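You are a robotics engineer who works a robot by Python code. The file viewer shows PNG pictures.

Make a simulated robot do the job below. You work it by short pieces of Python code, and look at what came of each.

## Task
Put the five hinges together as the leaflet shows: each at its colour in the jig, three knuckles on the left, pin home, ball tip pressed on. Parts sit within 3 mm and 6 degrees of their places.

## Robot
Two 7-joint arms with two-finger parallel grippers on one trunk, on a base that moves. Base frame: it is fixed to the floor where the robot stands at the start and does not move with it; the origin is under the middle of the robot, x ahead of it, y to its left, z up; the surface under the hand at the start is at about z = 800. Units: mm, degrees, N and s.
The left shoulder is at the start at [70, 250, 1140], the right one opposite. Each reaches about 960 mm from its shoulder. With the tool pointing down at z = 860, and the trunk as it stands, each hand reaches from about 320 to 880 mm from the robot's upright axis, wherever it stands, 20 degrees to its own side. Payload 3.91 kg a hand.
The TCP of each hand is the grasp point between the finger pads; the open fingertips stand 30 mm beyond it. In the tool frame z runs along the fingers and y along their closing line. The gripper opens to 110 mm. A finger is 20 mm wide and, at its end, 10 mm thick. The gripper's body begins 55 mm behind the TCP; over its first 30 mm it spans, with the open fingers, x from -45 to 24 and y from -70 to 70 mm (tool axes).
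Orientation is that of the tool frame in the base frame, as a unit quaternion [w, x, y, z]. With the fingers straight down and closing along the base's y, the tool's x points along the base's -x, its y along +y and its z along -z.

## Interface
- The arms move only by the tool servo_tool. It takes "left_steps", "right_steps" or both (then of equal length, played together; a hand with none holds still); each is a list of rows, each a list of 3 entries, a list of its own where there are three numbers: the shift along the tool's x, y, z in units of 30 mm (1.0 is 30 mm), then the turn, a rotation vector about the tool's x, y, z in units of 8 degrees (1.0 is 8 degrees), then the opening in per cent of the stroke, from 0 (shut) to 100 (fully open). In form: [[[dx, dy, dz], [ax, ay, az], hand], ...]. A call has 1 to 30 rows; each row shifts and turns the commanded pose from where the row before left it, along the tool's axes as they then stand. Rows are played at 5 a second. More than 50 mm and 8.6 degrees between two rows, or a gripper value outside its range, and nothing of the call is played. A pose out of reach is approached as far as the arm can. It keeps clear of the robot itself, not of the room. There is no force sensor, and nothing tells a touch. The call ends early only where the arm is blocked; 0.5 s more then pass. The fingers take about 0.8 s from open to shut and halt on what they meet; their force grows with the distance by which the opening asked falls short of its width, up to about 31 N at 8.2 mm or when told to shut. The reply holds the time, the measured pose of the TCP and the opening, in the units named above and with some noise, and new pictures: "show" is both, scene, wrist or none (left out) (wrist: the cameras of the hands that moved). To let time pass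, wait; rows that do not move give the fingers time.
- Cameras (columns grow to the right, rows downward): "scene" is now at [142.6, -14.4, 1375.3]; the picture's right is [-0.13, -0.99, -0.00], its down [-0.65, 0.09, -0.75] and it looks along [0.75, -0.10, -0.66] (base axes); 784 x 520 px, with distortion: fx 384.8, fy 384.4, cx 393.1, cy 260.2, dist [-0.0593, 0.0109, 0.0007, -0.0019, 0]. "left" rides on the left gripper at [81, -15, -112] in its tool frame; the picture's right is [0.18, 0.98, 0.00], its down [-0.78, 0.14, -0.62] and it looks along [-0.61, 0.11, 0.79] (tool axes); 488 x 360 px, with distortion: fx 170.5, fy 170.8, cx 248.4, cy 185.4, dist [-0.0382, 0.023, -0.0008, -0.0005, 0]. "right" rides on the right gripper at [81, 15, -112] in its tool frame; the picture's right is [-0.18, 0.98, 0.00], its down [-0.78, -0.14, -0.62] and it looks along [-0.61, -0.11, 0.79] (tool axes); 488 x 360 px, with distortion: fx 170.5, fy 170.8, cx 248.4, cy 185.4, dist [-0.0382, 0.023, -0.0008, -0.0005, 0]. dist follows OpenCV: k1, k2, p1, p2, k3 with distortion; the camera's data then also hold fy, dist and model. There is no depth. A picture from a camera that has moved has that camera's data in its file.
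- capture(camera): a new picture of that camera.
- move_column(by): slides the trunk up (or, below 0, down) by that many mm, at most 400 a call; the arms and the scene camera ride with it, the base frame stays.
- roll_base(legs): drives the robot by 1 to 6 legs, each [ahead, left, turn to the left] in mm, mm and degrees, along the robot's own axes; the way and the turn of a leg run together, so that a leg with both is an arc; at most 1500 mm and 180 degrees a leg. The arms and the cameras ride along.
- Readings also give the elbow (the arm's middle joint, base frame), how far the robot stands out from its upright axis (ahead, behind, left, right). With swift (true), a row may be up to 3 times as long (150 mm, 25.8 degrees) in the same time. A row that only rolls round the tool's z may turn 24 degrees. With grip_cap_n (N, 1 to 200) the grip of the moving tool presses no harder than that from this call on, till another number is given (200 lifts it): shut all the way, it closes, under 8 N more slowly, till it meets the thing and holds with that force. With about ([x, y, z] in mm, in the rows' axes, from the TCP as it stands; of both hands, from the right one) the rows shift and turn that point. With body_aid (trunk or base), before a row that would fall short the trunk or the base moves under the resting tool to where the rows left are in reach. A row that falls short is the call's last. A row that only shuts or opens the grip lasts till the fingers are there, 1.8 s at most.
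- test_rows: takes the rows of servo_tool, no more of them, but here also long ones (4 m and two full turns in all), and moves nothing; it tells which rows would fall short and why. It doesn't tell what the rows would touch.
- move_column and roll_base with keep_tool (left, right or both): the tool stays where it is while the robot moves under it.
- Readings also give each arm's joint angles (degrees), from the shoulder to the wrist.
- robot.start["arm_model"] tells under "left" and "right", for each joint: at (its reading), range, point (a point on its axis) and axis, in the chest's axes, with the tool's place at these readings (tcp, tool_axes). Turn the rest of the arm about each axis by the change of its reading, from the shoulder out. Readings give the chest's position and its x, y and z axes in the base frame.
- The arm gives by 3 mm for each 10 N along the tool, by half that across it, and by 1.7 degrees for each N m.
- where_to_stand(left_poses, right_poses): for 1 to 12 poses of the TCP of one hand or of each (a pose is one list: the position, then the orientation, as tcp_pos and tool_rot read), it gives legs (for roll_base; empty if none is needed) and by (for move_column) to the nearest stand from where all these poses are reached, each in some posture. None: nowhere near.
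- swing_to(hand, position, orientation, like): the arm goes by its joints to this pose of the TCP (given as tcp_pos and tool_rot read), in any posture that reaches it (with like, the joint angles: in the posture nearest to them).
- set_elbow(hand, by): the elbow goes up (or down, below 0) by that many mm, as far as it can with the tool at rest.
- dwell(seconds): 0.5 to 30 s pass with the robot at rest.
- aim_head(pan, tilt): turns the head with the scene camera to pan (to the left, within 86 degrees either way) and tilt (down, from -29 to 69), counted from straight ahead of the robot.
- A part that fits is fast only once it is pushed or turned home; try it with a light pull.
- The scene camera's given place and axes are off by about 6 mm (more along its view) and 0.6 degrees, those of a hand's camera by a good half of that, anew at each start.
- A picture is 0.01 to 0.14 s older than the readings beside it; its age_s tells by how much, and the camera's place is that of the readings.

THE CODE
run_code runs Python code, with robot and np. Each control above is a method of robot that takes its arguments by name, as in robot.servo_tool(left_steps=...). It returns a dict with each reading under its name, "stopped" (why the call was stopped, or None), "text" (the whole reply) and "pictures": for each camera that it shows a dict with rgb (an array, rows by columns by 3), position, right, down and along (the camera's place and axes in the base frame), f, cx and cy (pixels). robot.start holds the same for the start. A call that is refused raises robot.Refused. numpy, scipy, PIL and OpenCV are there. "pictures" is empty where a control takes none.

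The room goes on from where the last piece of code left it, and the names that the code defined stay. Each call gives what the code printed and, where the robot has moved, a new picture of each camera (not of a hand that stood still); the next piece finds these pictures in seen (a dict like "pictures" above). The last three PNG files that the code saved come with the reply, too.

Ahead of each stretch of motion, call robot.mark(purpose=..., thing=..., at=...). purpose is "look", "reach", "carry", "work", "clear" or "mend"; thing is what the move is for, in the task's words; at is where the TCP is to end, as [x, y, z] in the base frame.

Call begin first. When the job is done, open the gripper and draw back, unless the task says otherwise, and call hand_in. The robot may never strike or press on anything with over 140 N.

Request:
begin()

```text
The code runs in /workdir/runs/start0.
clock: 0.0
left_tcp_pos: [539.4, -13.1, 1094.1]
left_tool_rot: [-0.001, 0.0, 1.0, 0.001]
left_gripper_width: 110.1
left_joint angles: [86.9, 12.2, -64.2, 94.5, 88.6, -115.3, 81.2]
left_elbow: [465.4, 315.3, 1126.1]
right_tcp_pos: [430.9, -532.0, 1100.8]
right_tool_rot: [0.0, 0.0, 1.0, 0.0]
right_gripper_width: 110.1
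right_joint angles: [4.6, 99.9, 11.4, 109.2, 104.7, -101.5, 21.3]
right_elbow: [83.6, -644.5, 1215.1]
trunk travel left (down, up): [-575.0, 365.0]
robot x, y, heading: [1.1, 0.8, -0.0]
stands out: [584.0, 290.0, 389.0, 720.0]
chest position: [2.7, -1.6, 1140.3]
chest axes: [[1.0, 0.0, -0.0033], [0.0, 1.0, 0.0019], [0.0033, -0.0019, 1.0]]
head pan, tilt: [-7.6, 40.9]
at 0 s; pictures: scene, right, left
```

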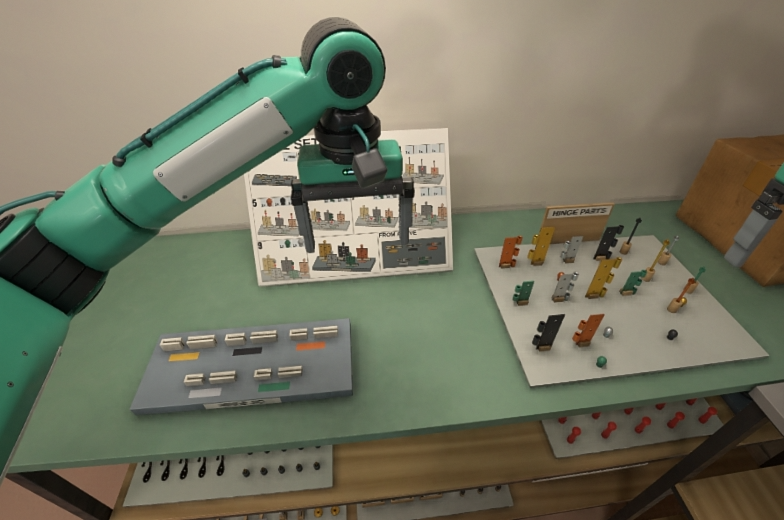

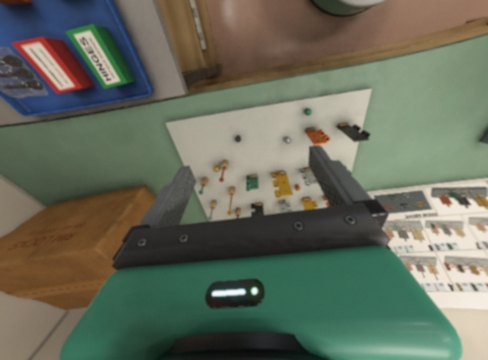

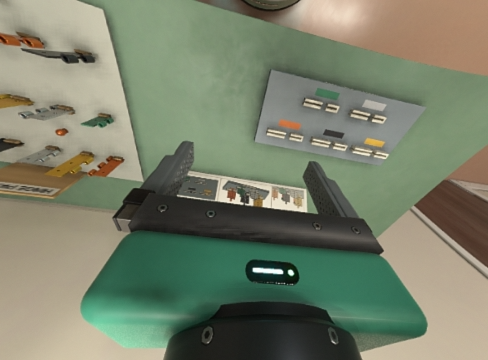

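```python
from PIL import Image
import cv2, json
s=robot.start
print(s.keys())
for k,v in s.items():
    if k not in('pictures',): print(k, v)
for c,p in s['pictures'].items():
    print(c,{k:(v if k!='rgb' else v.shape) for k,v in p.items()})
def crop(p,box,sc,name):
    im=Image.fromarray(p['rgb'] if isinstance(p,dict) else p).crop(box)
    im=im.resize((int(im.width*sc),int(im.height*sc)),Image.LANCZOS); im.save(name)
p=s['pictures']['scene']
crop(p,(230,110,470,300),5,'a.png')
crop(p,(470,190,780,400),4.5,'b.png')
crop(p,(120,300,370,430),5,'c.png')
```

```text
dict_keys(['stopped', 'text', 'clock', 'left_tcp_pos', 'left_tool_rot', 'left_gripper_width', 'left_joint angles', 'left_elbow', 'right_tcp_pos', 'right_tool_rot', 'right_gripper_width', 'right_joint angles', 'right_elbow', 'trunk travel left (down, up)', 'robot x, y, heading', 'stands out', 'chest position', 'chest axes', 'head pan, tilt', 'pictures', 'arm_model'])
stopped None
text clock: 0.0
left_tcp_pos: [539.4, -13.1, 1094.1]
left_tool_rot: [-0.001, 0.0, 1.0, 0.001]
left_gripper_width: 110.1
left_joint angles: [86.9, 12.2, -64.2, 94.5, 88.6, -115.3, 81.2]
left_elbow: [465.4, 315.3, 1126.1]
right_tcp_pos: [430.9, -532.0, 1100.8]
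right_tool_rot: [0.0, 0.0, 1.0, 0.0]
right_gripper_width: 110.1
right_joint angles: [4.6, 99.9, 11.4, 109.2, 104.7, -101.5, 21.3]
right_elbow: [83.6, -644.5, 1215.1]
trunk travel left (down, up): [-575.0, 365.0]
robot x, y, heading: [1.1, 0.8, -0.0]
stands out: [584.0, 290.0, 389.0, 720.0]
chest position: [2.7, -1.6, 1140.3]
chest axes: [[1.0, 0.0, -0.0033], [0.0, 1.0, 0.0019], [0.0033, -0.0019, 1.0]]
head pan, tilt: [-7.6, 40.9]
clock 0.0
left_tcp_pos [539.4, -13.1, 1094.1]
left_tool_rot [-0.001, 0.0, 1.0, 0.001]
left_gripper_width 110.1
left_joint angles [86.9, 12.2, -64.2, 94.5, 88.6, -115.3, 81.2]
left_elbow [465.4, 315.3, 1126.1]
right_tcp_pos [430.9, -532.0, 1100.8]
right_tool_rot [0.0, 0.0, 1.0, 0.0]
right_gripper_width 110.1
right_joint angles [4.6, 99.9, 11.4, 109.2, 104.7, -101.5, 21.3]
right_elbow [83.6, -644.5, 1215.1]
trunk travel left (down, up) [-575.0, 365.0]
robot x, y, heading [1.1, 0.8, -0.0]
stands out [584.0, 290.0, 389.0, 720.0]
chest position [2.7, -1.6, 1140.3]
chest axes [[1.0, 0.0, -0.0033], [0.0, 1.0, 0.0019], [0.0033, -0.0019, 1.0]]
head pan, tilt [-7.6, 40.9]
arm_model {'left': {'at': [86.87, 12.19, -64.17, 94.48, 88.59, -115.25, 81.24], 'range': [[-66.0, 170.0], [-23.0, 147.0], [-147.0, 147.0], [2.0, 144.0], [-164.0, 164.0], [-115.0, 115.0], [-172.0, 172.0]], 'point': [[66.2, 176.5, 0.2], [66.2, 252.1, 0.1], [183.4, 277.5, -6.0], [460.9, 319.0, -11.6], [496.7, 216.1, 39.0], [530.8, -8.5, 147.1], [531.1, -8.6, 92.1]], 'axis': [[0.0, -1.0, 0.0019], [0.0513, 0.0019, 0.9987], [-0.9762, -0.2111, 0.0505], [0.0458, -0.4276, -0.9028], [-0.1353, 0.8928, -0.4297], [-0.9883, -0.1523, -0.0052], [-0.0057, 0.0026, 1.0]], 'slides': [False, False, False, False, False, False, False], 'tcp': [531.9, -9.0, -42.9], 'tool_axes': [[-1.0, 0.0, -0.0057], [0.0, 1.0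, -0.0026], [0.0057, -0.0026, -1.0]]}, 'right': {'at': [4.61, 99.87, 11.39, 109.19, 104.75, -101.53, 21.29], 'range': [[-66.0, 170.0], [-23.0, 147.0], [-147.0, 147.0], [2.0, 144.0], [-164.0, 164.0], [-115.0, 115.0], [-172.0, 172.0]], 'point': [[66.2, -172.3, 0.9], [66.2, -247.9, 1.0], [64.5, -366.1, 21.7], [79.7, -641.1, 75.6], [193.7, -617.3, 104.8], [423.1, -527.7, 156.1], [423.4, -527.9, 101.1]], 'axis': [[0.0, -1.0, 0.0019], [-0.9965, -0.0001, -0.0837], [-0.0143, -0.9849, 0.1726], [-0.2777, 0.1698, 0.9456], [0.9119, 0.3562, 0.2038], [0.3629, -0.9318, 0.0047], [0.0055, -0.0029, -1.0]], 'slides': [False, False, False, False, False, False, False], 'tcp': [424.2, -528.3, -33.9], 'tool_axes': [[-1.0, 0.0002, -0.0055], [0.0002, 1.0, -0.0029], [0.0055, -0.0029, -1.0]]}}
scene {'position': array([ 142.6,  -14.4, 1375.3]), 'right': array([-0.1326, -0.9912, -0.0014]), 'down': array([-0.652 ,  0.0883, -0.7531]), 'along': array([ 0.7466, -0.0989, -0.6579]), 'f': 384.8, 'cx': 393.1, 'cy': 260.2, 'fy': 384.4, 'dist': array([-0.0593,  0.0109,  0.0007, -0.0019,  0.    ]), 'model': 'radial', 'age_s': 0.116, 'rgb': (520, 784, 3)}
right {'position': array([ 350.5, -517.4, 1213.8]), 'right': array([ 1.774e-01,  9.842e-01, -3.000e-04]), 'down': array([ 0.776 , -0.1397,  0.6151]), 'along': array([ 0.6054, -0.1094, -0.7884]), 'f': 170.5, 'cx': 248.4, 'cy': 185.4, 'fy': 170.8, 'dist': array([-0.0382,  0.023 , -0.0008, -0.0005,  0.    ]), 'model': 'radial', 'age_s': 0.114, 'rgb': (360, 488, 3)}
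left {'position': array([ 458.4,  -27.9, 1203.9]), 'right': array([-0.1792,  0.9838,  0.0011]), 'down': array([0.7769, 0.1409, 0.6136]), 'along': array([ 0.6035,  0.1107, -0.7896]), 'f': 170.5, 'cx': 248.4, 'cy': 185.4, 'fy': 170.8, 'dist': array([-0.0382,  0.023 , -0.0008, -0.0005,  0.    ]), 'model': 'radial', 'age_s': 0.106, 'rgb': (360, 488, 3)}
at 0 s; pictures: a.png, b.png, c.png
```

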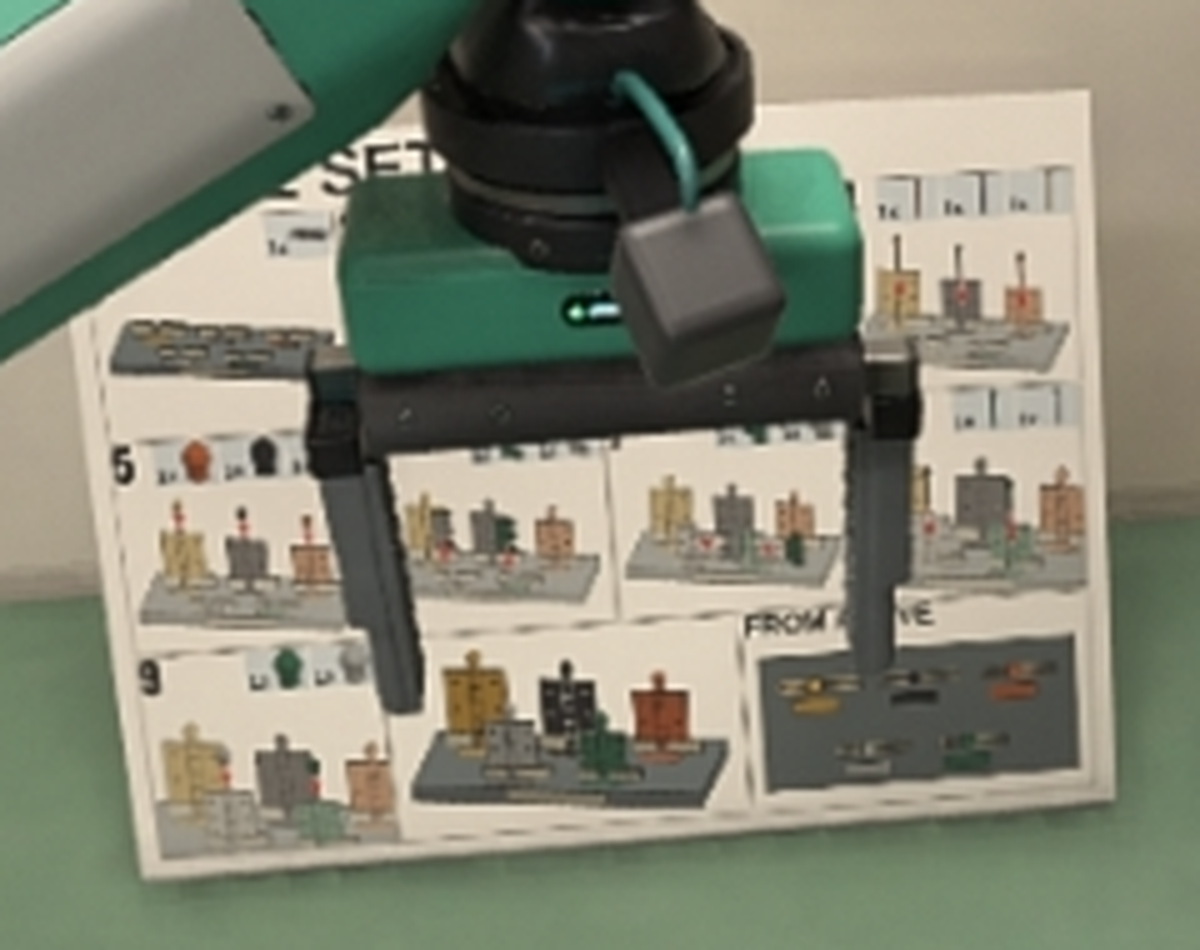

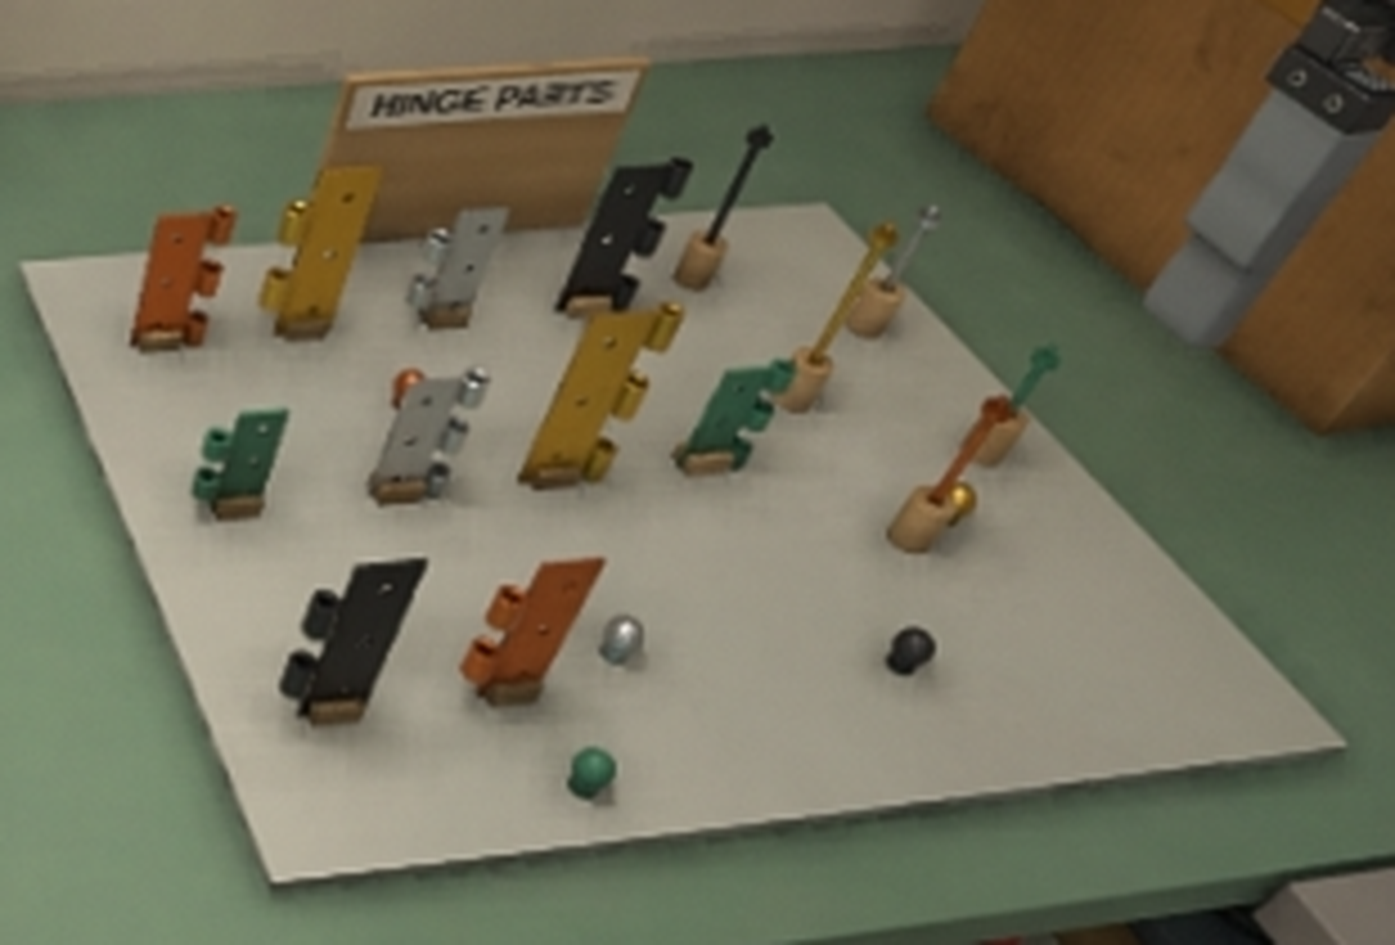

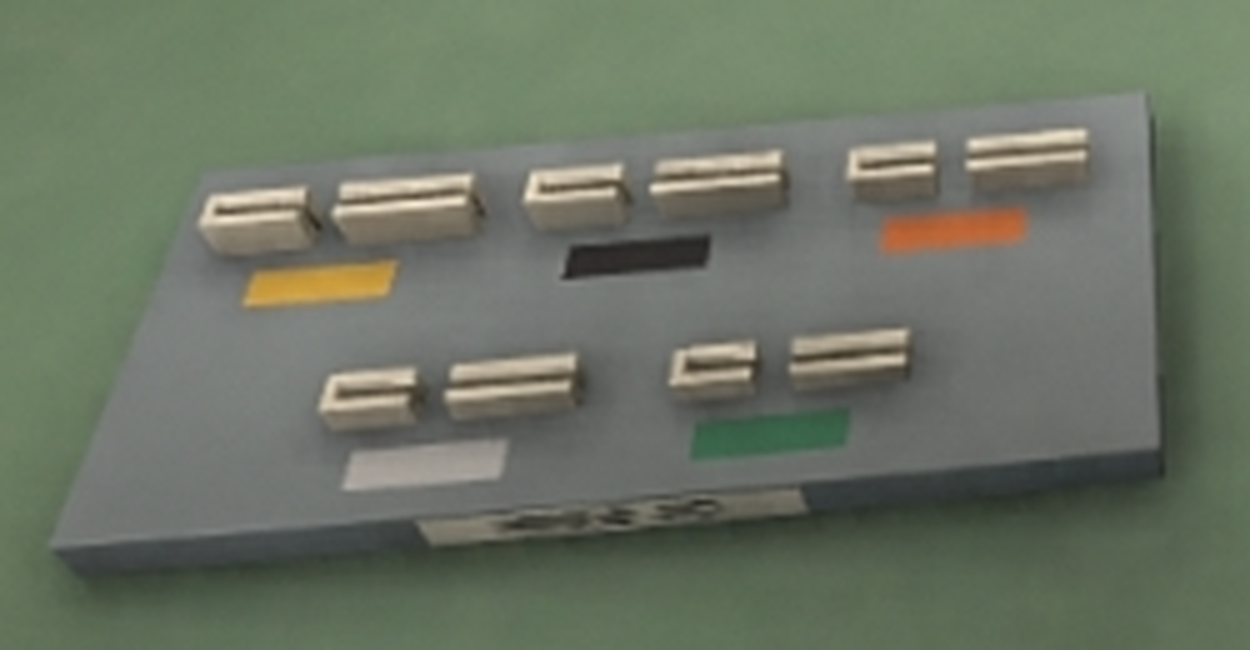

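```python
import numpy as np
from scipy.spatial.transform import Rotation as Rot
from scipy.optimize import least_squares
np.set_printoptions(precision=2,suppress=True,linewidth=150)
def Kof(p): return np.array([[p['f'],0,p['cx']],[0,p['fy'],p['cy']],[0,0,1.]])
def Rof(p):
    R=np.array([p['right'],p['down'],p['along']],float)
    u,_,vt=np.linalg.svd(R); return u@vt
def proj(p,X):
    X=np.atleast_2d(np.array(X,float)); c=(X-p['position'])@Rof(p).T
    x=c[:,0]/c[:,2];y=c[:,1]/c[:,2];k1,k2,p1,p2,k3=p['dist'];r2=x*x+y*y
    d=1+k1*r2+k2*r2*r2+k3*r2**3
    xd=x*d+2*p1*x*y+p2*(r2+2*x*x); yd=y*d+p1*(r2+2*y*y)+2*p2*x*y
    return np.stack([p['f']*xd+p['cx'],p['fy']*yd+p['cy']],1)
def ray(p,uv):
    uv=np.atleast_2d(np.array(uv,float))
    n=cv2.undistortPointsIter(uv.reshape(-1,1,2),Kof(p),np.array(p['dist'],float),None,None,(3,50,1e-9)).reshape(-1,2)
    d=np.c_[n,np.ones(len(n))]@Rof(p); return d/np.linalg.norm(d,axis=1,keepdims=True)
def onz(p,uv,z):
    d=ray(p,uv); t=(z-p['position'][2])/d[:,2]; return p['position']+d*t[:,None]
def tri(obs):
    A=np.zeros((3,3));b=np.zeros(3)
    for p,uv in obs:
        d=ray(p,uv)[0];M=np.eye(3)-np.outer(d,d);A+=M;b+=M@p['position']
    X=np.linalg.solve(A,b); return X,[float(np.linalg.norm(proj(p,X)[0]-uv)) for p,uv in obs]
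def cap(cam,n=8):
    L=[]
    for i in range(n):
        r=robot.capture(camera=cam); L.append(r['pictures'][cam])
    p=dict(L[-1]); p['rgb']=np.mean([l['rgb'].astype(float) for l in L],0).round().astype(np.uint8)
    p['f32']=np.mean([l['rgb'].astype(np.float32) for l in L],0)
    for k in('position','right','down','along'): p[k]=np.mean([l[k] for l in L],0)
    p['n']=n
    return p
r=robot.capture(camera='scene'); print(r['text'], r.keys())
S0=cap('scene');L0=cap('left');R0=cap('right')
print(robot.capture(camera='scene')['text'])
def zoom(p,box,sc,name,grid=10,pts=None,gamma=1.0):
    from PIL import ImageDraw
    a=p['rgb'] if isinstance(p,dict) else p
    x0,y0,x1,y1=[int(b) for b in box]
    im=Image.fromarray(a).crop((x0,y0,x1,y1))
    im=im.resize((int(im.width*sc),int(im.height*sc)),Image.BICUBIC)
    if gamma!=1: im=Image.fromarray((255*(np.array(im)/255.)**gamma).astype(np.uint8))
    d=ImageDraw.Draw(im)
    if grid:
        for x in range(-(-x0//grid)*grid,x1,grid):
            X=(x-x0+.5)*sc; d.line([(X,0),(X,6)],fill=(255,255,0)); d.text((X-8,7),str(x),fill=(255,255,0))
        for y in range(-(-y0//grid)*grid,y1,grid):
            Y=(y-y0+.5)*sc; d.line([(0,Y),(6,Y)],fill=(255,255,0)); d.text((8,Y-5),str(y),fill=(255,255,0))
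    if pts is not None:
        for u,v in pts:
            X=(u-x0+.5)*sc;Y=(v-y0+.5)*sc; d.ellipse([X-2,Y-2,X+2,Y+2],fill=(255,0,255))
    if name: im.save(name)
    return im
zoom(L0,(240,55,440,180),7,'a.png')
zoom(L0,(0,0,160,210),6,'b.png')
zoom(R0,(160,80,380,230),6,'c.png')
```

```text
taken dict_keys(['stopped', 'text', 'taken', 'pictures'])
taken
at 0 s; pictures: a.png, b.png, c.png
```

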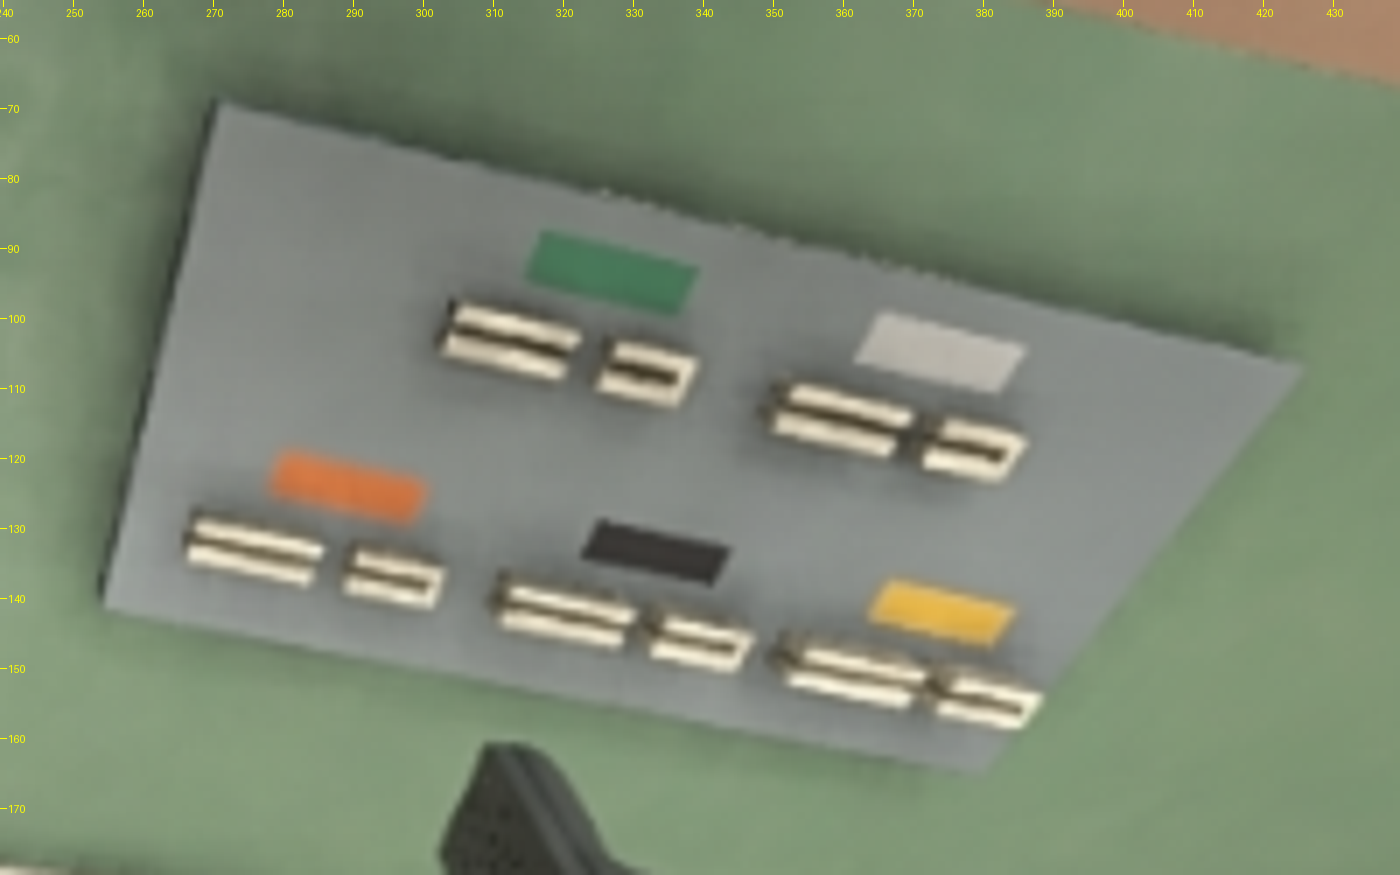

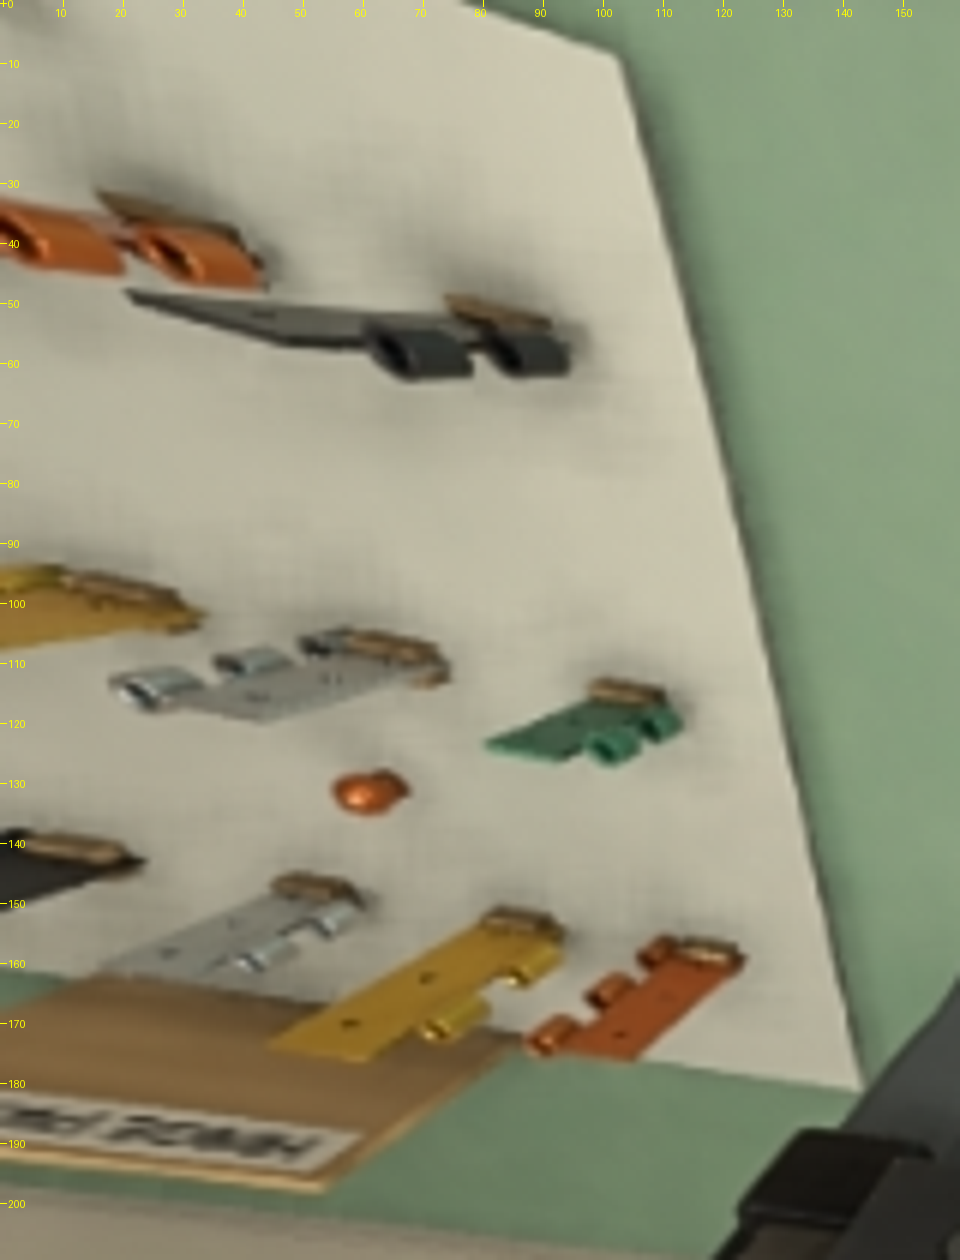

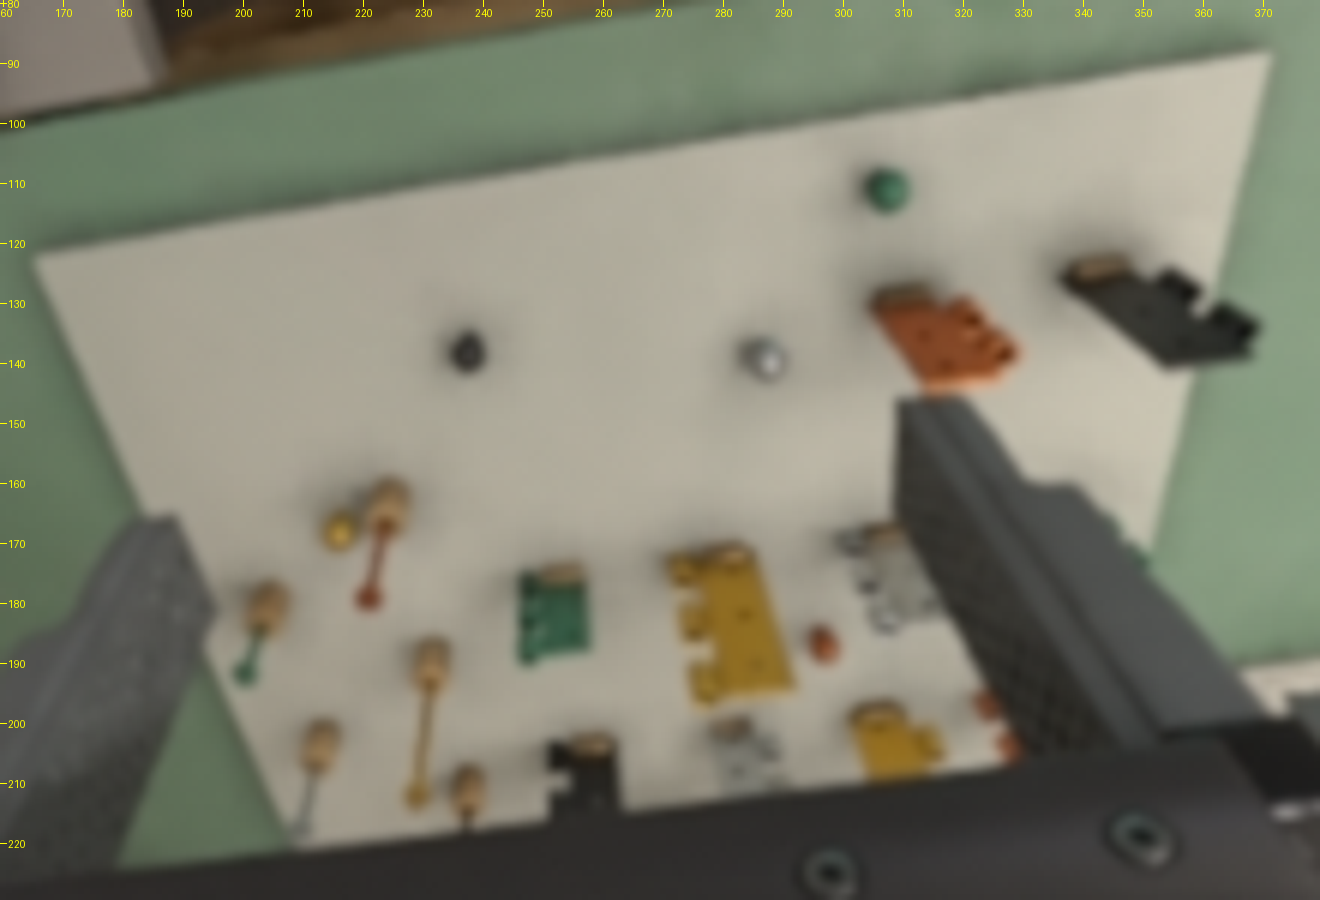

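```python
zoom(S0,(120,305,370,425),6,'a.png')
zoom(S0,(470,200,640,390),7,'b.png')
zoom(S0,(590,200,780,390),7,'c.png')
for nm,a,b in [('jig near right',(351.5,389.5),(270.7,68.8)),('near left',(130.3,408.5),(425.5,106.7)),('far right',(349,318.5),(254.3,141)),('far left',(160.5,334),(380,164.7))]:
    print(nm,tri([(S0,a),(L0,b)]))
print(tri([(S0,(530.3,385.7)),(L0,(102.5,9)),(R0,(371.3,88))]))
print(tri([(S0,(474.5,248)),(L0,(143,181))]))
print(tri([(S0,(769,355)),(R0,(165,122))]))
print(tri([(S0,(653.5,235)),(R0,(208.5,221))]))
```

```text
jig near right (array([471.38,  13.22, 821.44]), [2.69540201989154, 2.3010696763278964])
near left (array([477.05, 350.67, 825.79]), [0.7013073614105784, 0.5371820495032621])
far right (array([613.31,  10.17, 828.72]), [2.5805958905539375, 2.0529222824476854])
far left (array([616.03, 343.2 , 832.53]), [0.335822226568154, 0.24086583847667659])
(array([ 447.18, -275.46,  809.3 ]), [4.661414401278497, 4.571692931495717, 2.3335259578179115])
(array([ 829.06, -301.08,  780.61]), [2.530348733209934, 2.161216875723423])
(array([ 432.7 , -729.21,  820.33]), [4.111044626195733, 2.9508955964968595])
(array([ 773.43, -733.24,  827.89]), [0.5182727553273748, 0.369450332790556])
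at 0 s; pictures: a.png, b.png, c.png
```

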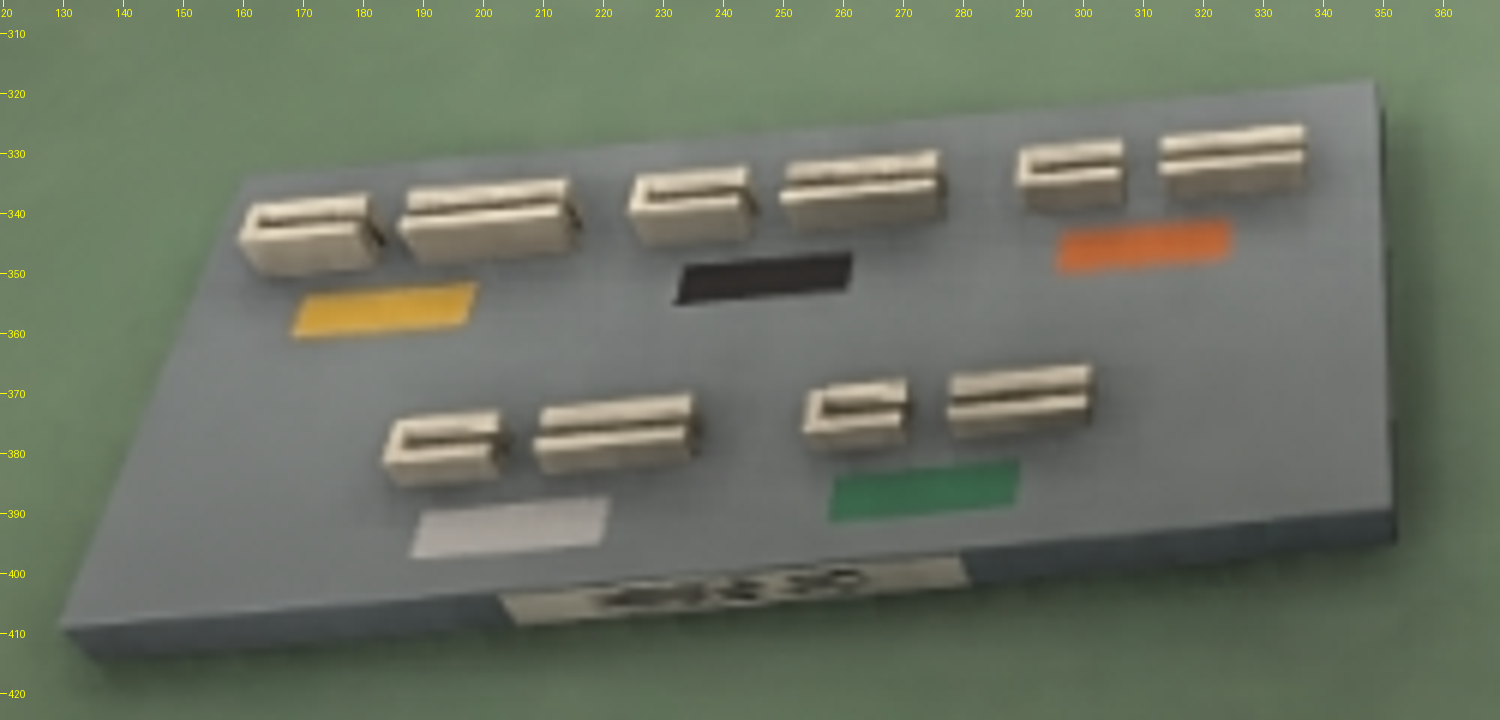

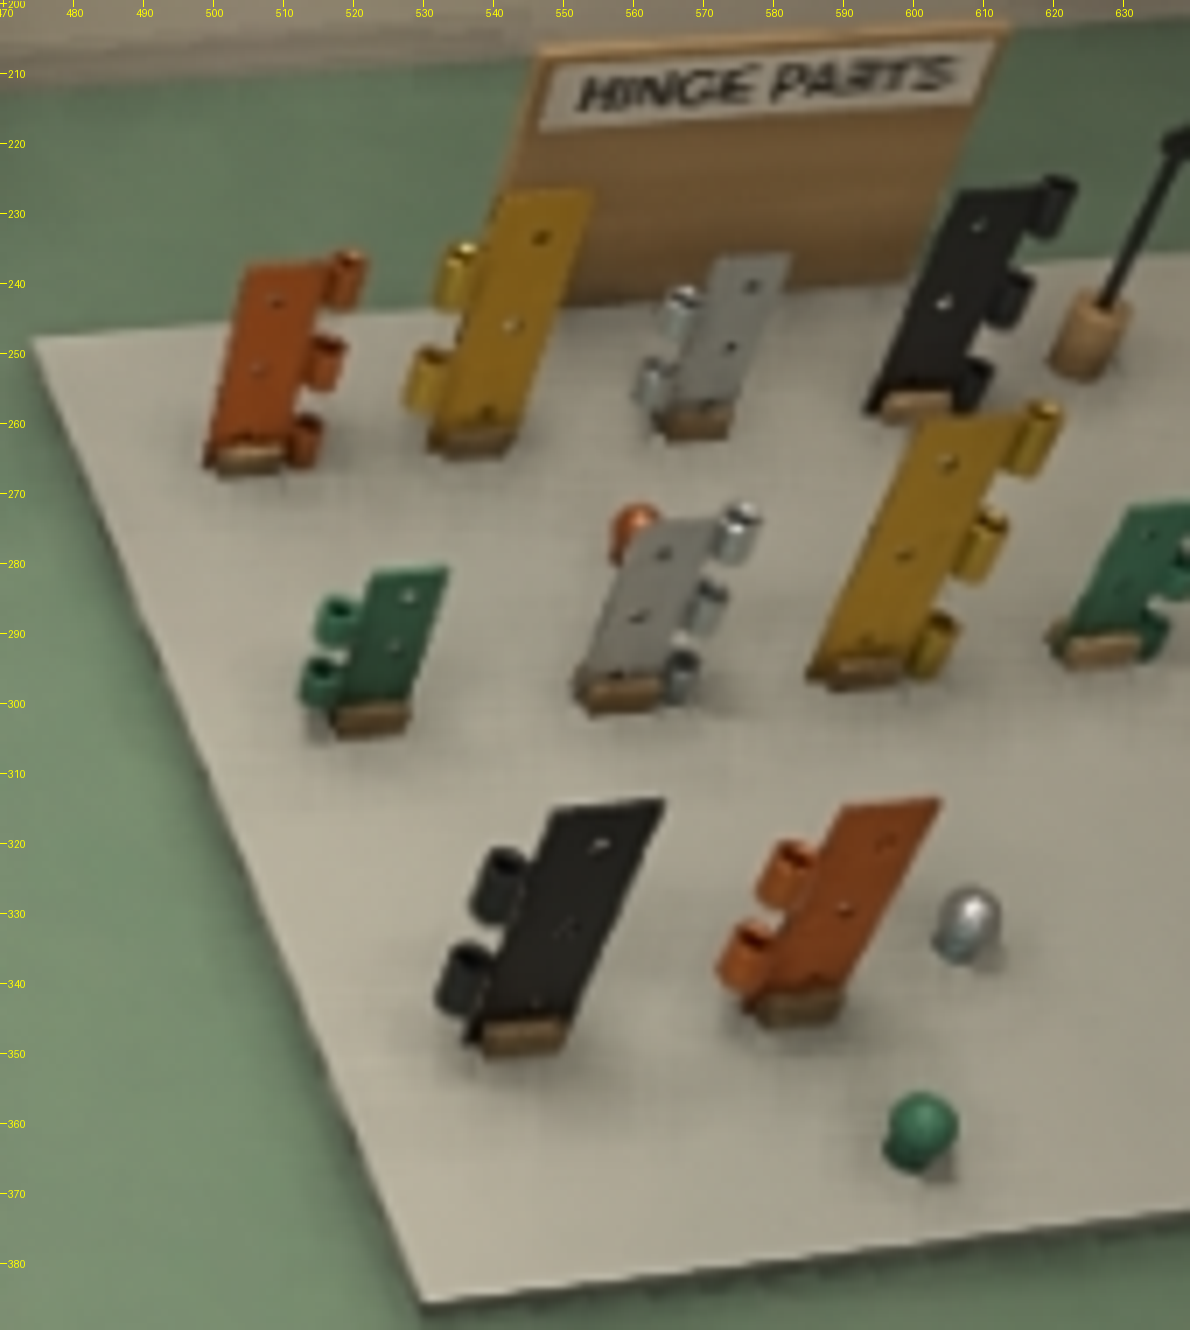

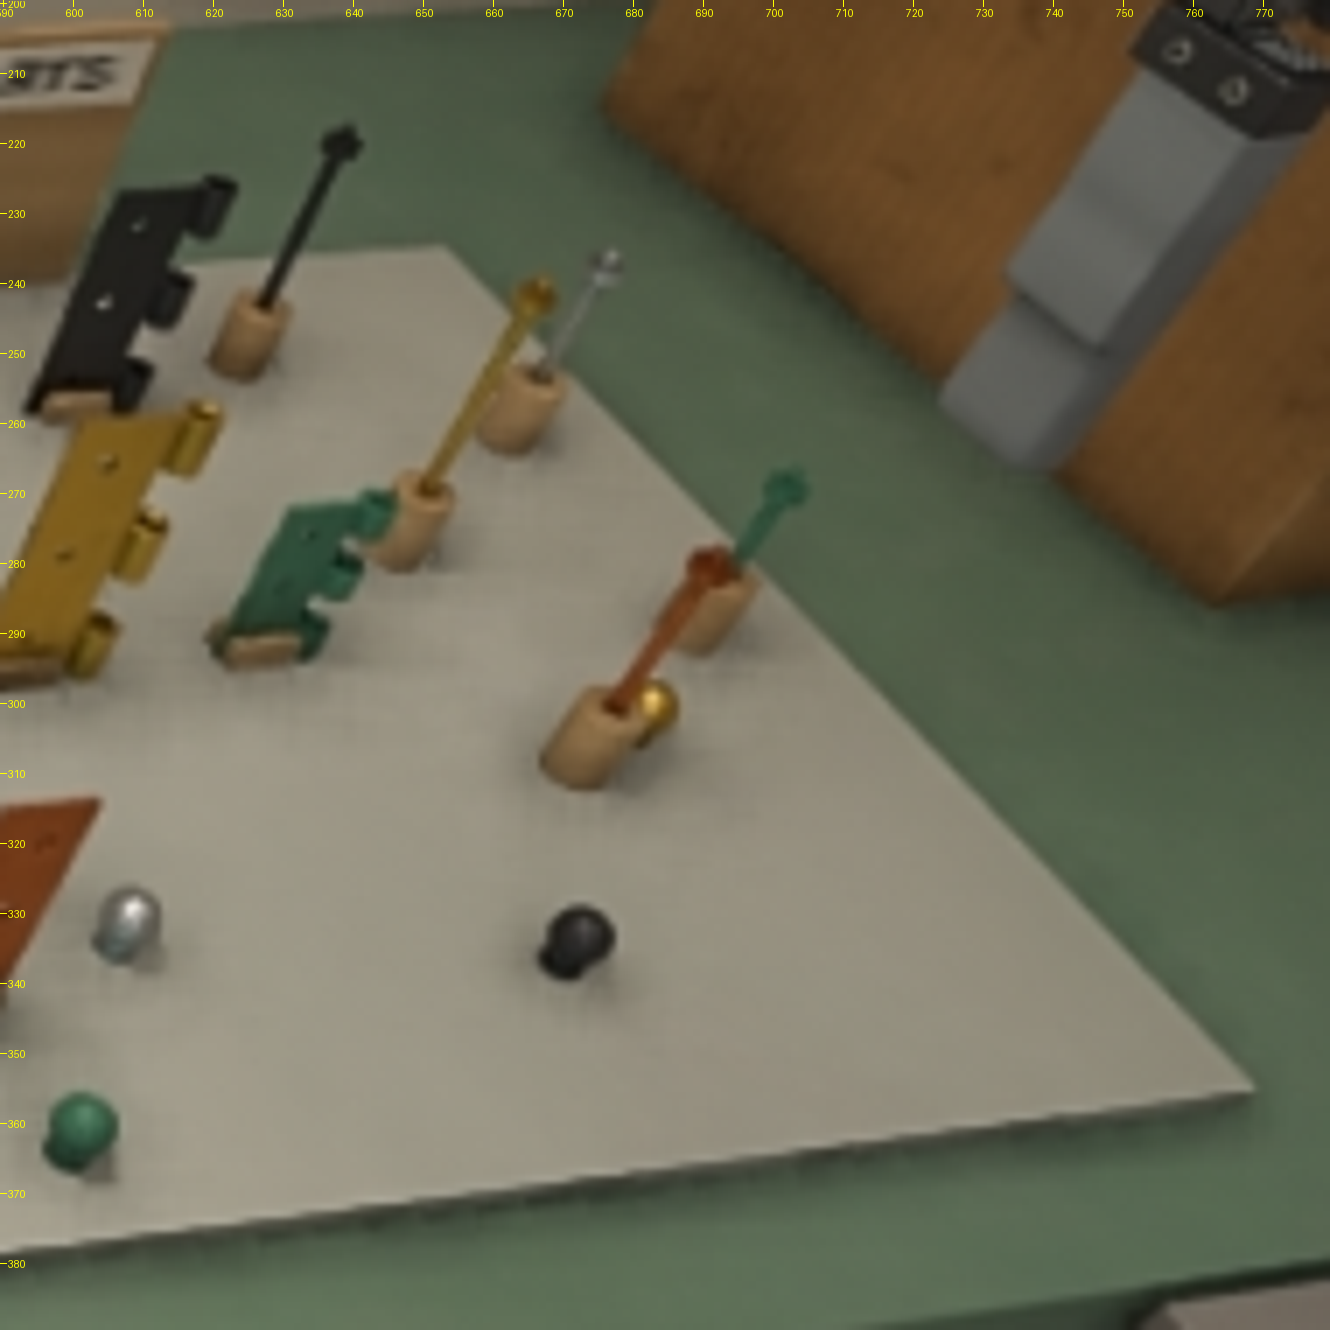

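```python
ZT=806
rough={'o3':(505,264),'y2':(537,262),'s2':(569,259),'k3':(600,257),'g2':(522,301),'s3':(558,298),'y3':(592,295),'g3':(626,292),'k2':(544,347),'o2':(583,343),
'kp':(623.5,251),'sp':(662,261),'yp':(646.5,278),'gp':(689,290),'op':(672,308.5),'gb':(600,364),'sb':(606.5,334.5),'kb':(670,337),'ob':(559,278),'yb':(680,304)}
for k,v in rough.items(): print(k,onz(S0,v,ZT)[0])
print('table edge',onz(S0,[(20,463),(300,438),(740,388)],803))
print('table edge L',onz(L0,[(240,0),(480,78)],803),'R',onz(R0,[(0,126),(188,95),(480,42)],803))
print('base bits',onz(L0,[(275,10)],200),onz(R0,[(345,14)],200),onz(L0,[(275,10)],600),onz(R0,[(345,14)],600))
print('leaflet bottom',onz(S0,[(258,285),(452,270)],803))
print('box',onz(S0,[(676,215),(763,286)],803))
def quat(R):
    q=Rot.from_matrix(R).as_quat(); return [q[3],q[0],q[1],q[2]]
def mat(q): return Rot.from_quat([q[1],q[2],q[3],q[0]]).as_matrix()
def Rdown(camdir):
    a=np.radians(camdir); x=np.array([np.cos(a),np.sin(a),0]); z=np.array([0,0,-1.]); return np.c_[x,np.cross(z,x),z]
for cd in (90,-90):
    q=quat(Rdown(cd))
    P=[[600,320,890],[600,320,990],[745,-665,900],[705,-720,880],[705,-720,960],[760,-600,960],[520,-340,860],[640,-700,840]]
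    print(robot.where_to_stand(right_poses=[p+q for p in P])['text'])
    print(robot.where_to_stand(left_poses=[p+q for p in P])['text'])
# blur test
from scipy.ndimage import gaussian_filter
def decon(a,s,lam=0.004):
    a=a.astype(np.float32); pad=16; A=np.pad(a,((pad,pad),(pad,pad),(0,0)),mode='reflect')
    fy=np.fft.fftfreq(A.shape[0])[:,None];fx=np.fft.fftfreq(A.shape[1])[None]
    H=np.exp(-2*np.pi**2*s*s*(fx**2+fy**2)); G=H*(1+lam)/(H*H+lam)
    o=np.stack([np.fft.ifft2(np.fft.fft2(A[...,c])*G).real for c in range(3)],-1)[pad:-pad,pad:-pad]
    return np.clip(o,0,255).astype(np.uint8)
R0b=cap('right',24)
zoom(decon(R0b['f32'],1.0),(160,80,380,230),6,'c.png')
print(R0b['f32'][100:116,260].mean(1).round(), R0b['f32'][175,300:316].mean(1).round())
print(L0['f32'][172,297:310].mean(1).round())
```

```text
o3 [ 742.29 -346.36  806.  ]
y2 [ 739.01 -421.26  806.  ]
s2 [ 738.92 -499.6   806.  ]
k3 [ 735.79 -576.16  806.  ]
g2 [ 629.53 -341.49  806.  ]
s3 [ 627.03 -418.65  806.  ]
y3 [ 624.95 -493.85  806.  ]
g3 [ 622.69 -571.38  806.  ]
k2 [ 515.93 -338.58  806.  ]
o2 [ 513.66 -414.21  806.  ]
kp [ 748.57 -645.3   806.  ]
sp [ 702.78 -716.54  806.  ]
yp [ 655.62 -643.03  806.  ]
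gp [ 608.31 -714.3   806.  ]
op [ 565.89 -640.36  806.  ]
gb [ 466.87 -422.09  806.  ]
sb [ 525.24 -468.63  806.  ]
kb [ 501.23 -587.83  806.  ]
ob [ 682.68 -447.65  806.  ]
yb [ 574.59 -665.9   806.  ]
table edge [[ 418.37  498.87  803.  ]
 [ 410.58   90.46  803.  ]
 [ 385.53 -642.71  803.  ]]
table edge L [[392.74 -53.15 803.  ]
 [420.29 430.56 803.  ]] R [[  388.21 -1119.77   803.  ]
 [  397.2   -659.66   803.  ]
 [  418.14  -104.42   803.  ]]
base bits [[295.01  56.78 200.  ]] [[294.62 -89.79 200.  ]] [[360.11  23.04 600.  ]] [[ 316.67 -258.51  600.  ]]
leaflet bottom [[ 751.28  193.59  803.  ]
 [ 742.13 -224.55  803.  ]]
box [[ 874.59 -888.24  803.  ]
 [ 597.32 -899.66  803.  ]]
legs: [[75.0, -150.0, 0.0], [0.0, 0.0, 60.0]]
by: 100.0
legs: [[75.0, -300.0, 0.0], [0.0, 0.0, -60.0]]
by: 100.0
legs: [[75.0, -150.0, 0.0], [0.0, 0.0, 60.0]]
by: 100.0
legs: [[75.0, -300.0, 0.0], [0.0, 0.0, -60.0]]
by: 100.0
[116. 112. 107. 102.  98. 105. 132. 157. 165. 166. 165. 165. 166. 166. 167. 167.] [146. 136. 126. 121. 118. 111. 106. 110. 116. 118. 117. 113. 110. 100.  75.  51.]
[136. 137. 138. 138. 137. 139. 135.  80.  54.  57.  58.  58.  56.]
at 0 s; pictures: scene, c.png
```

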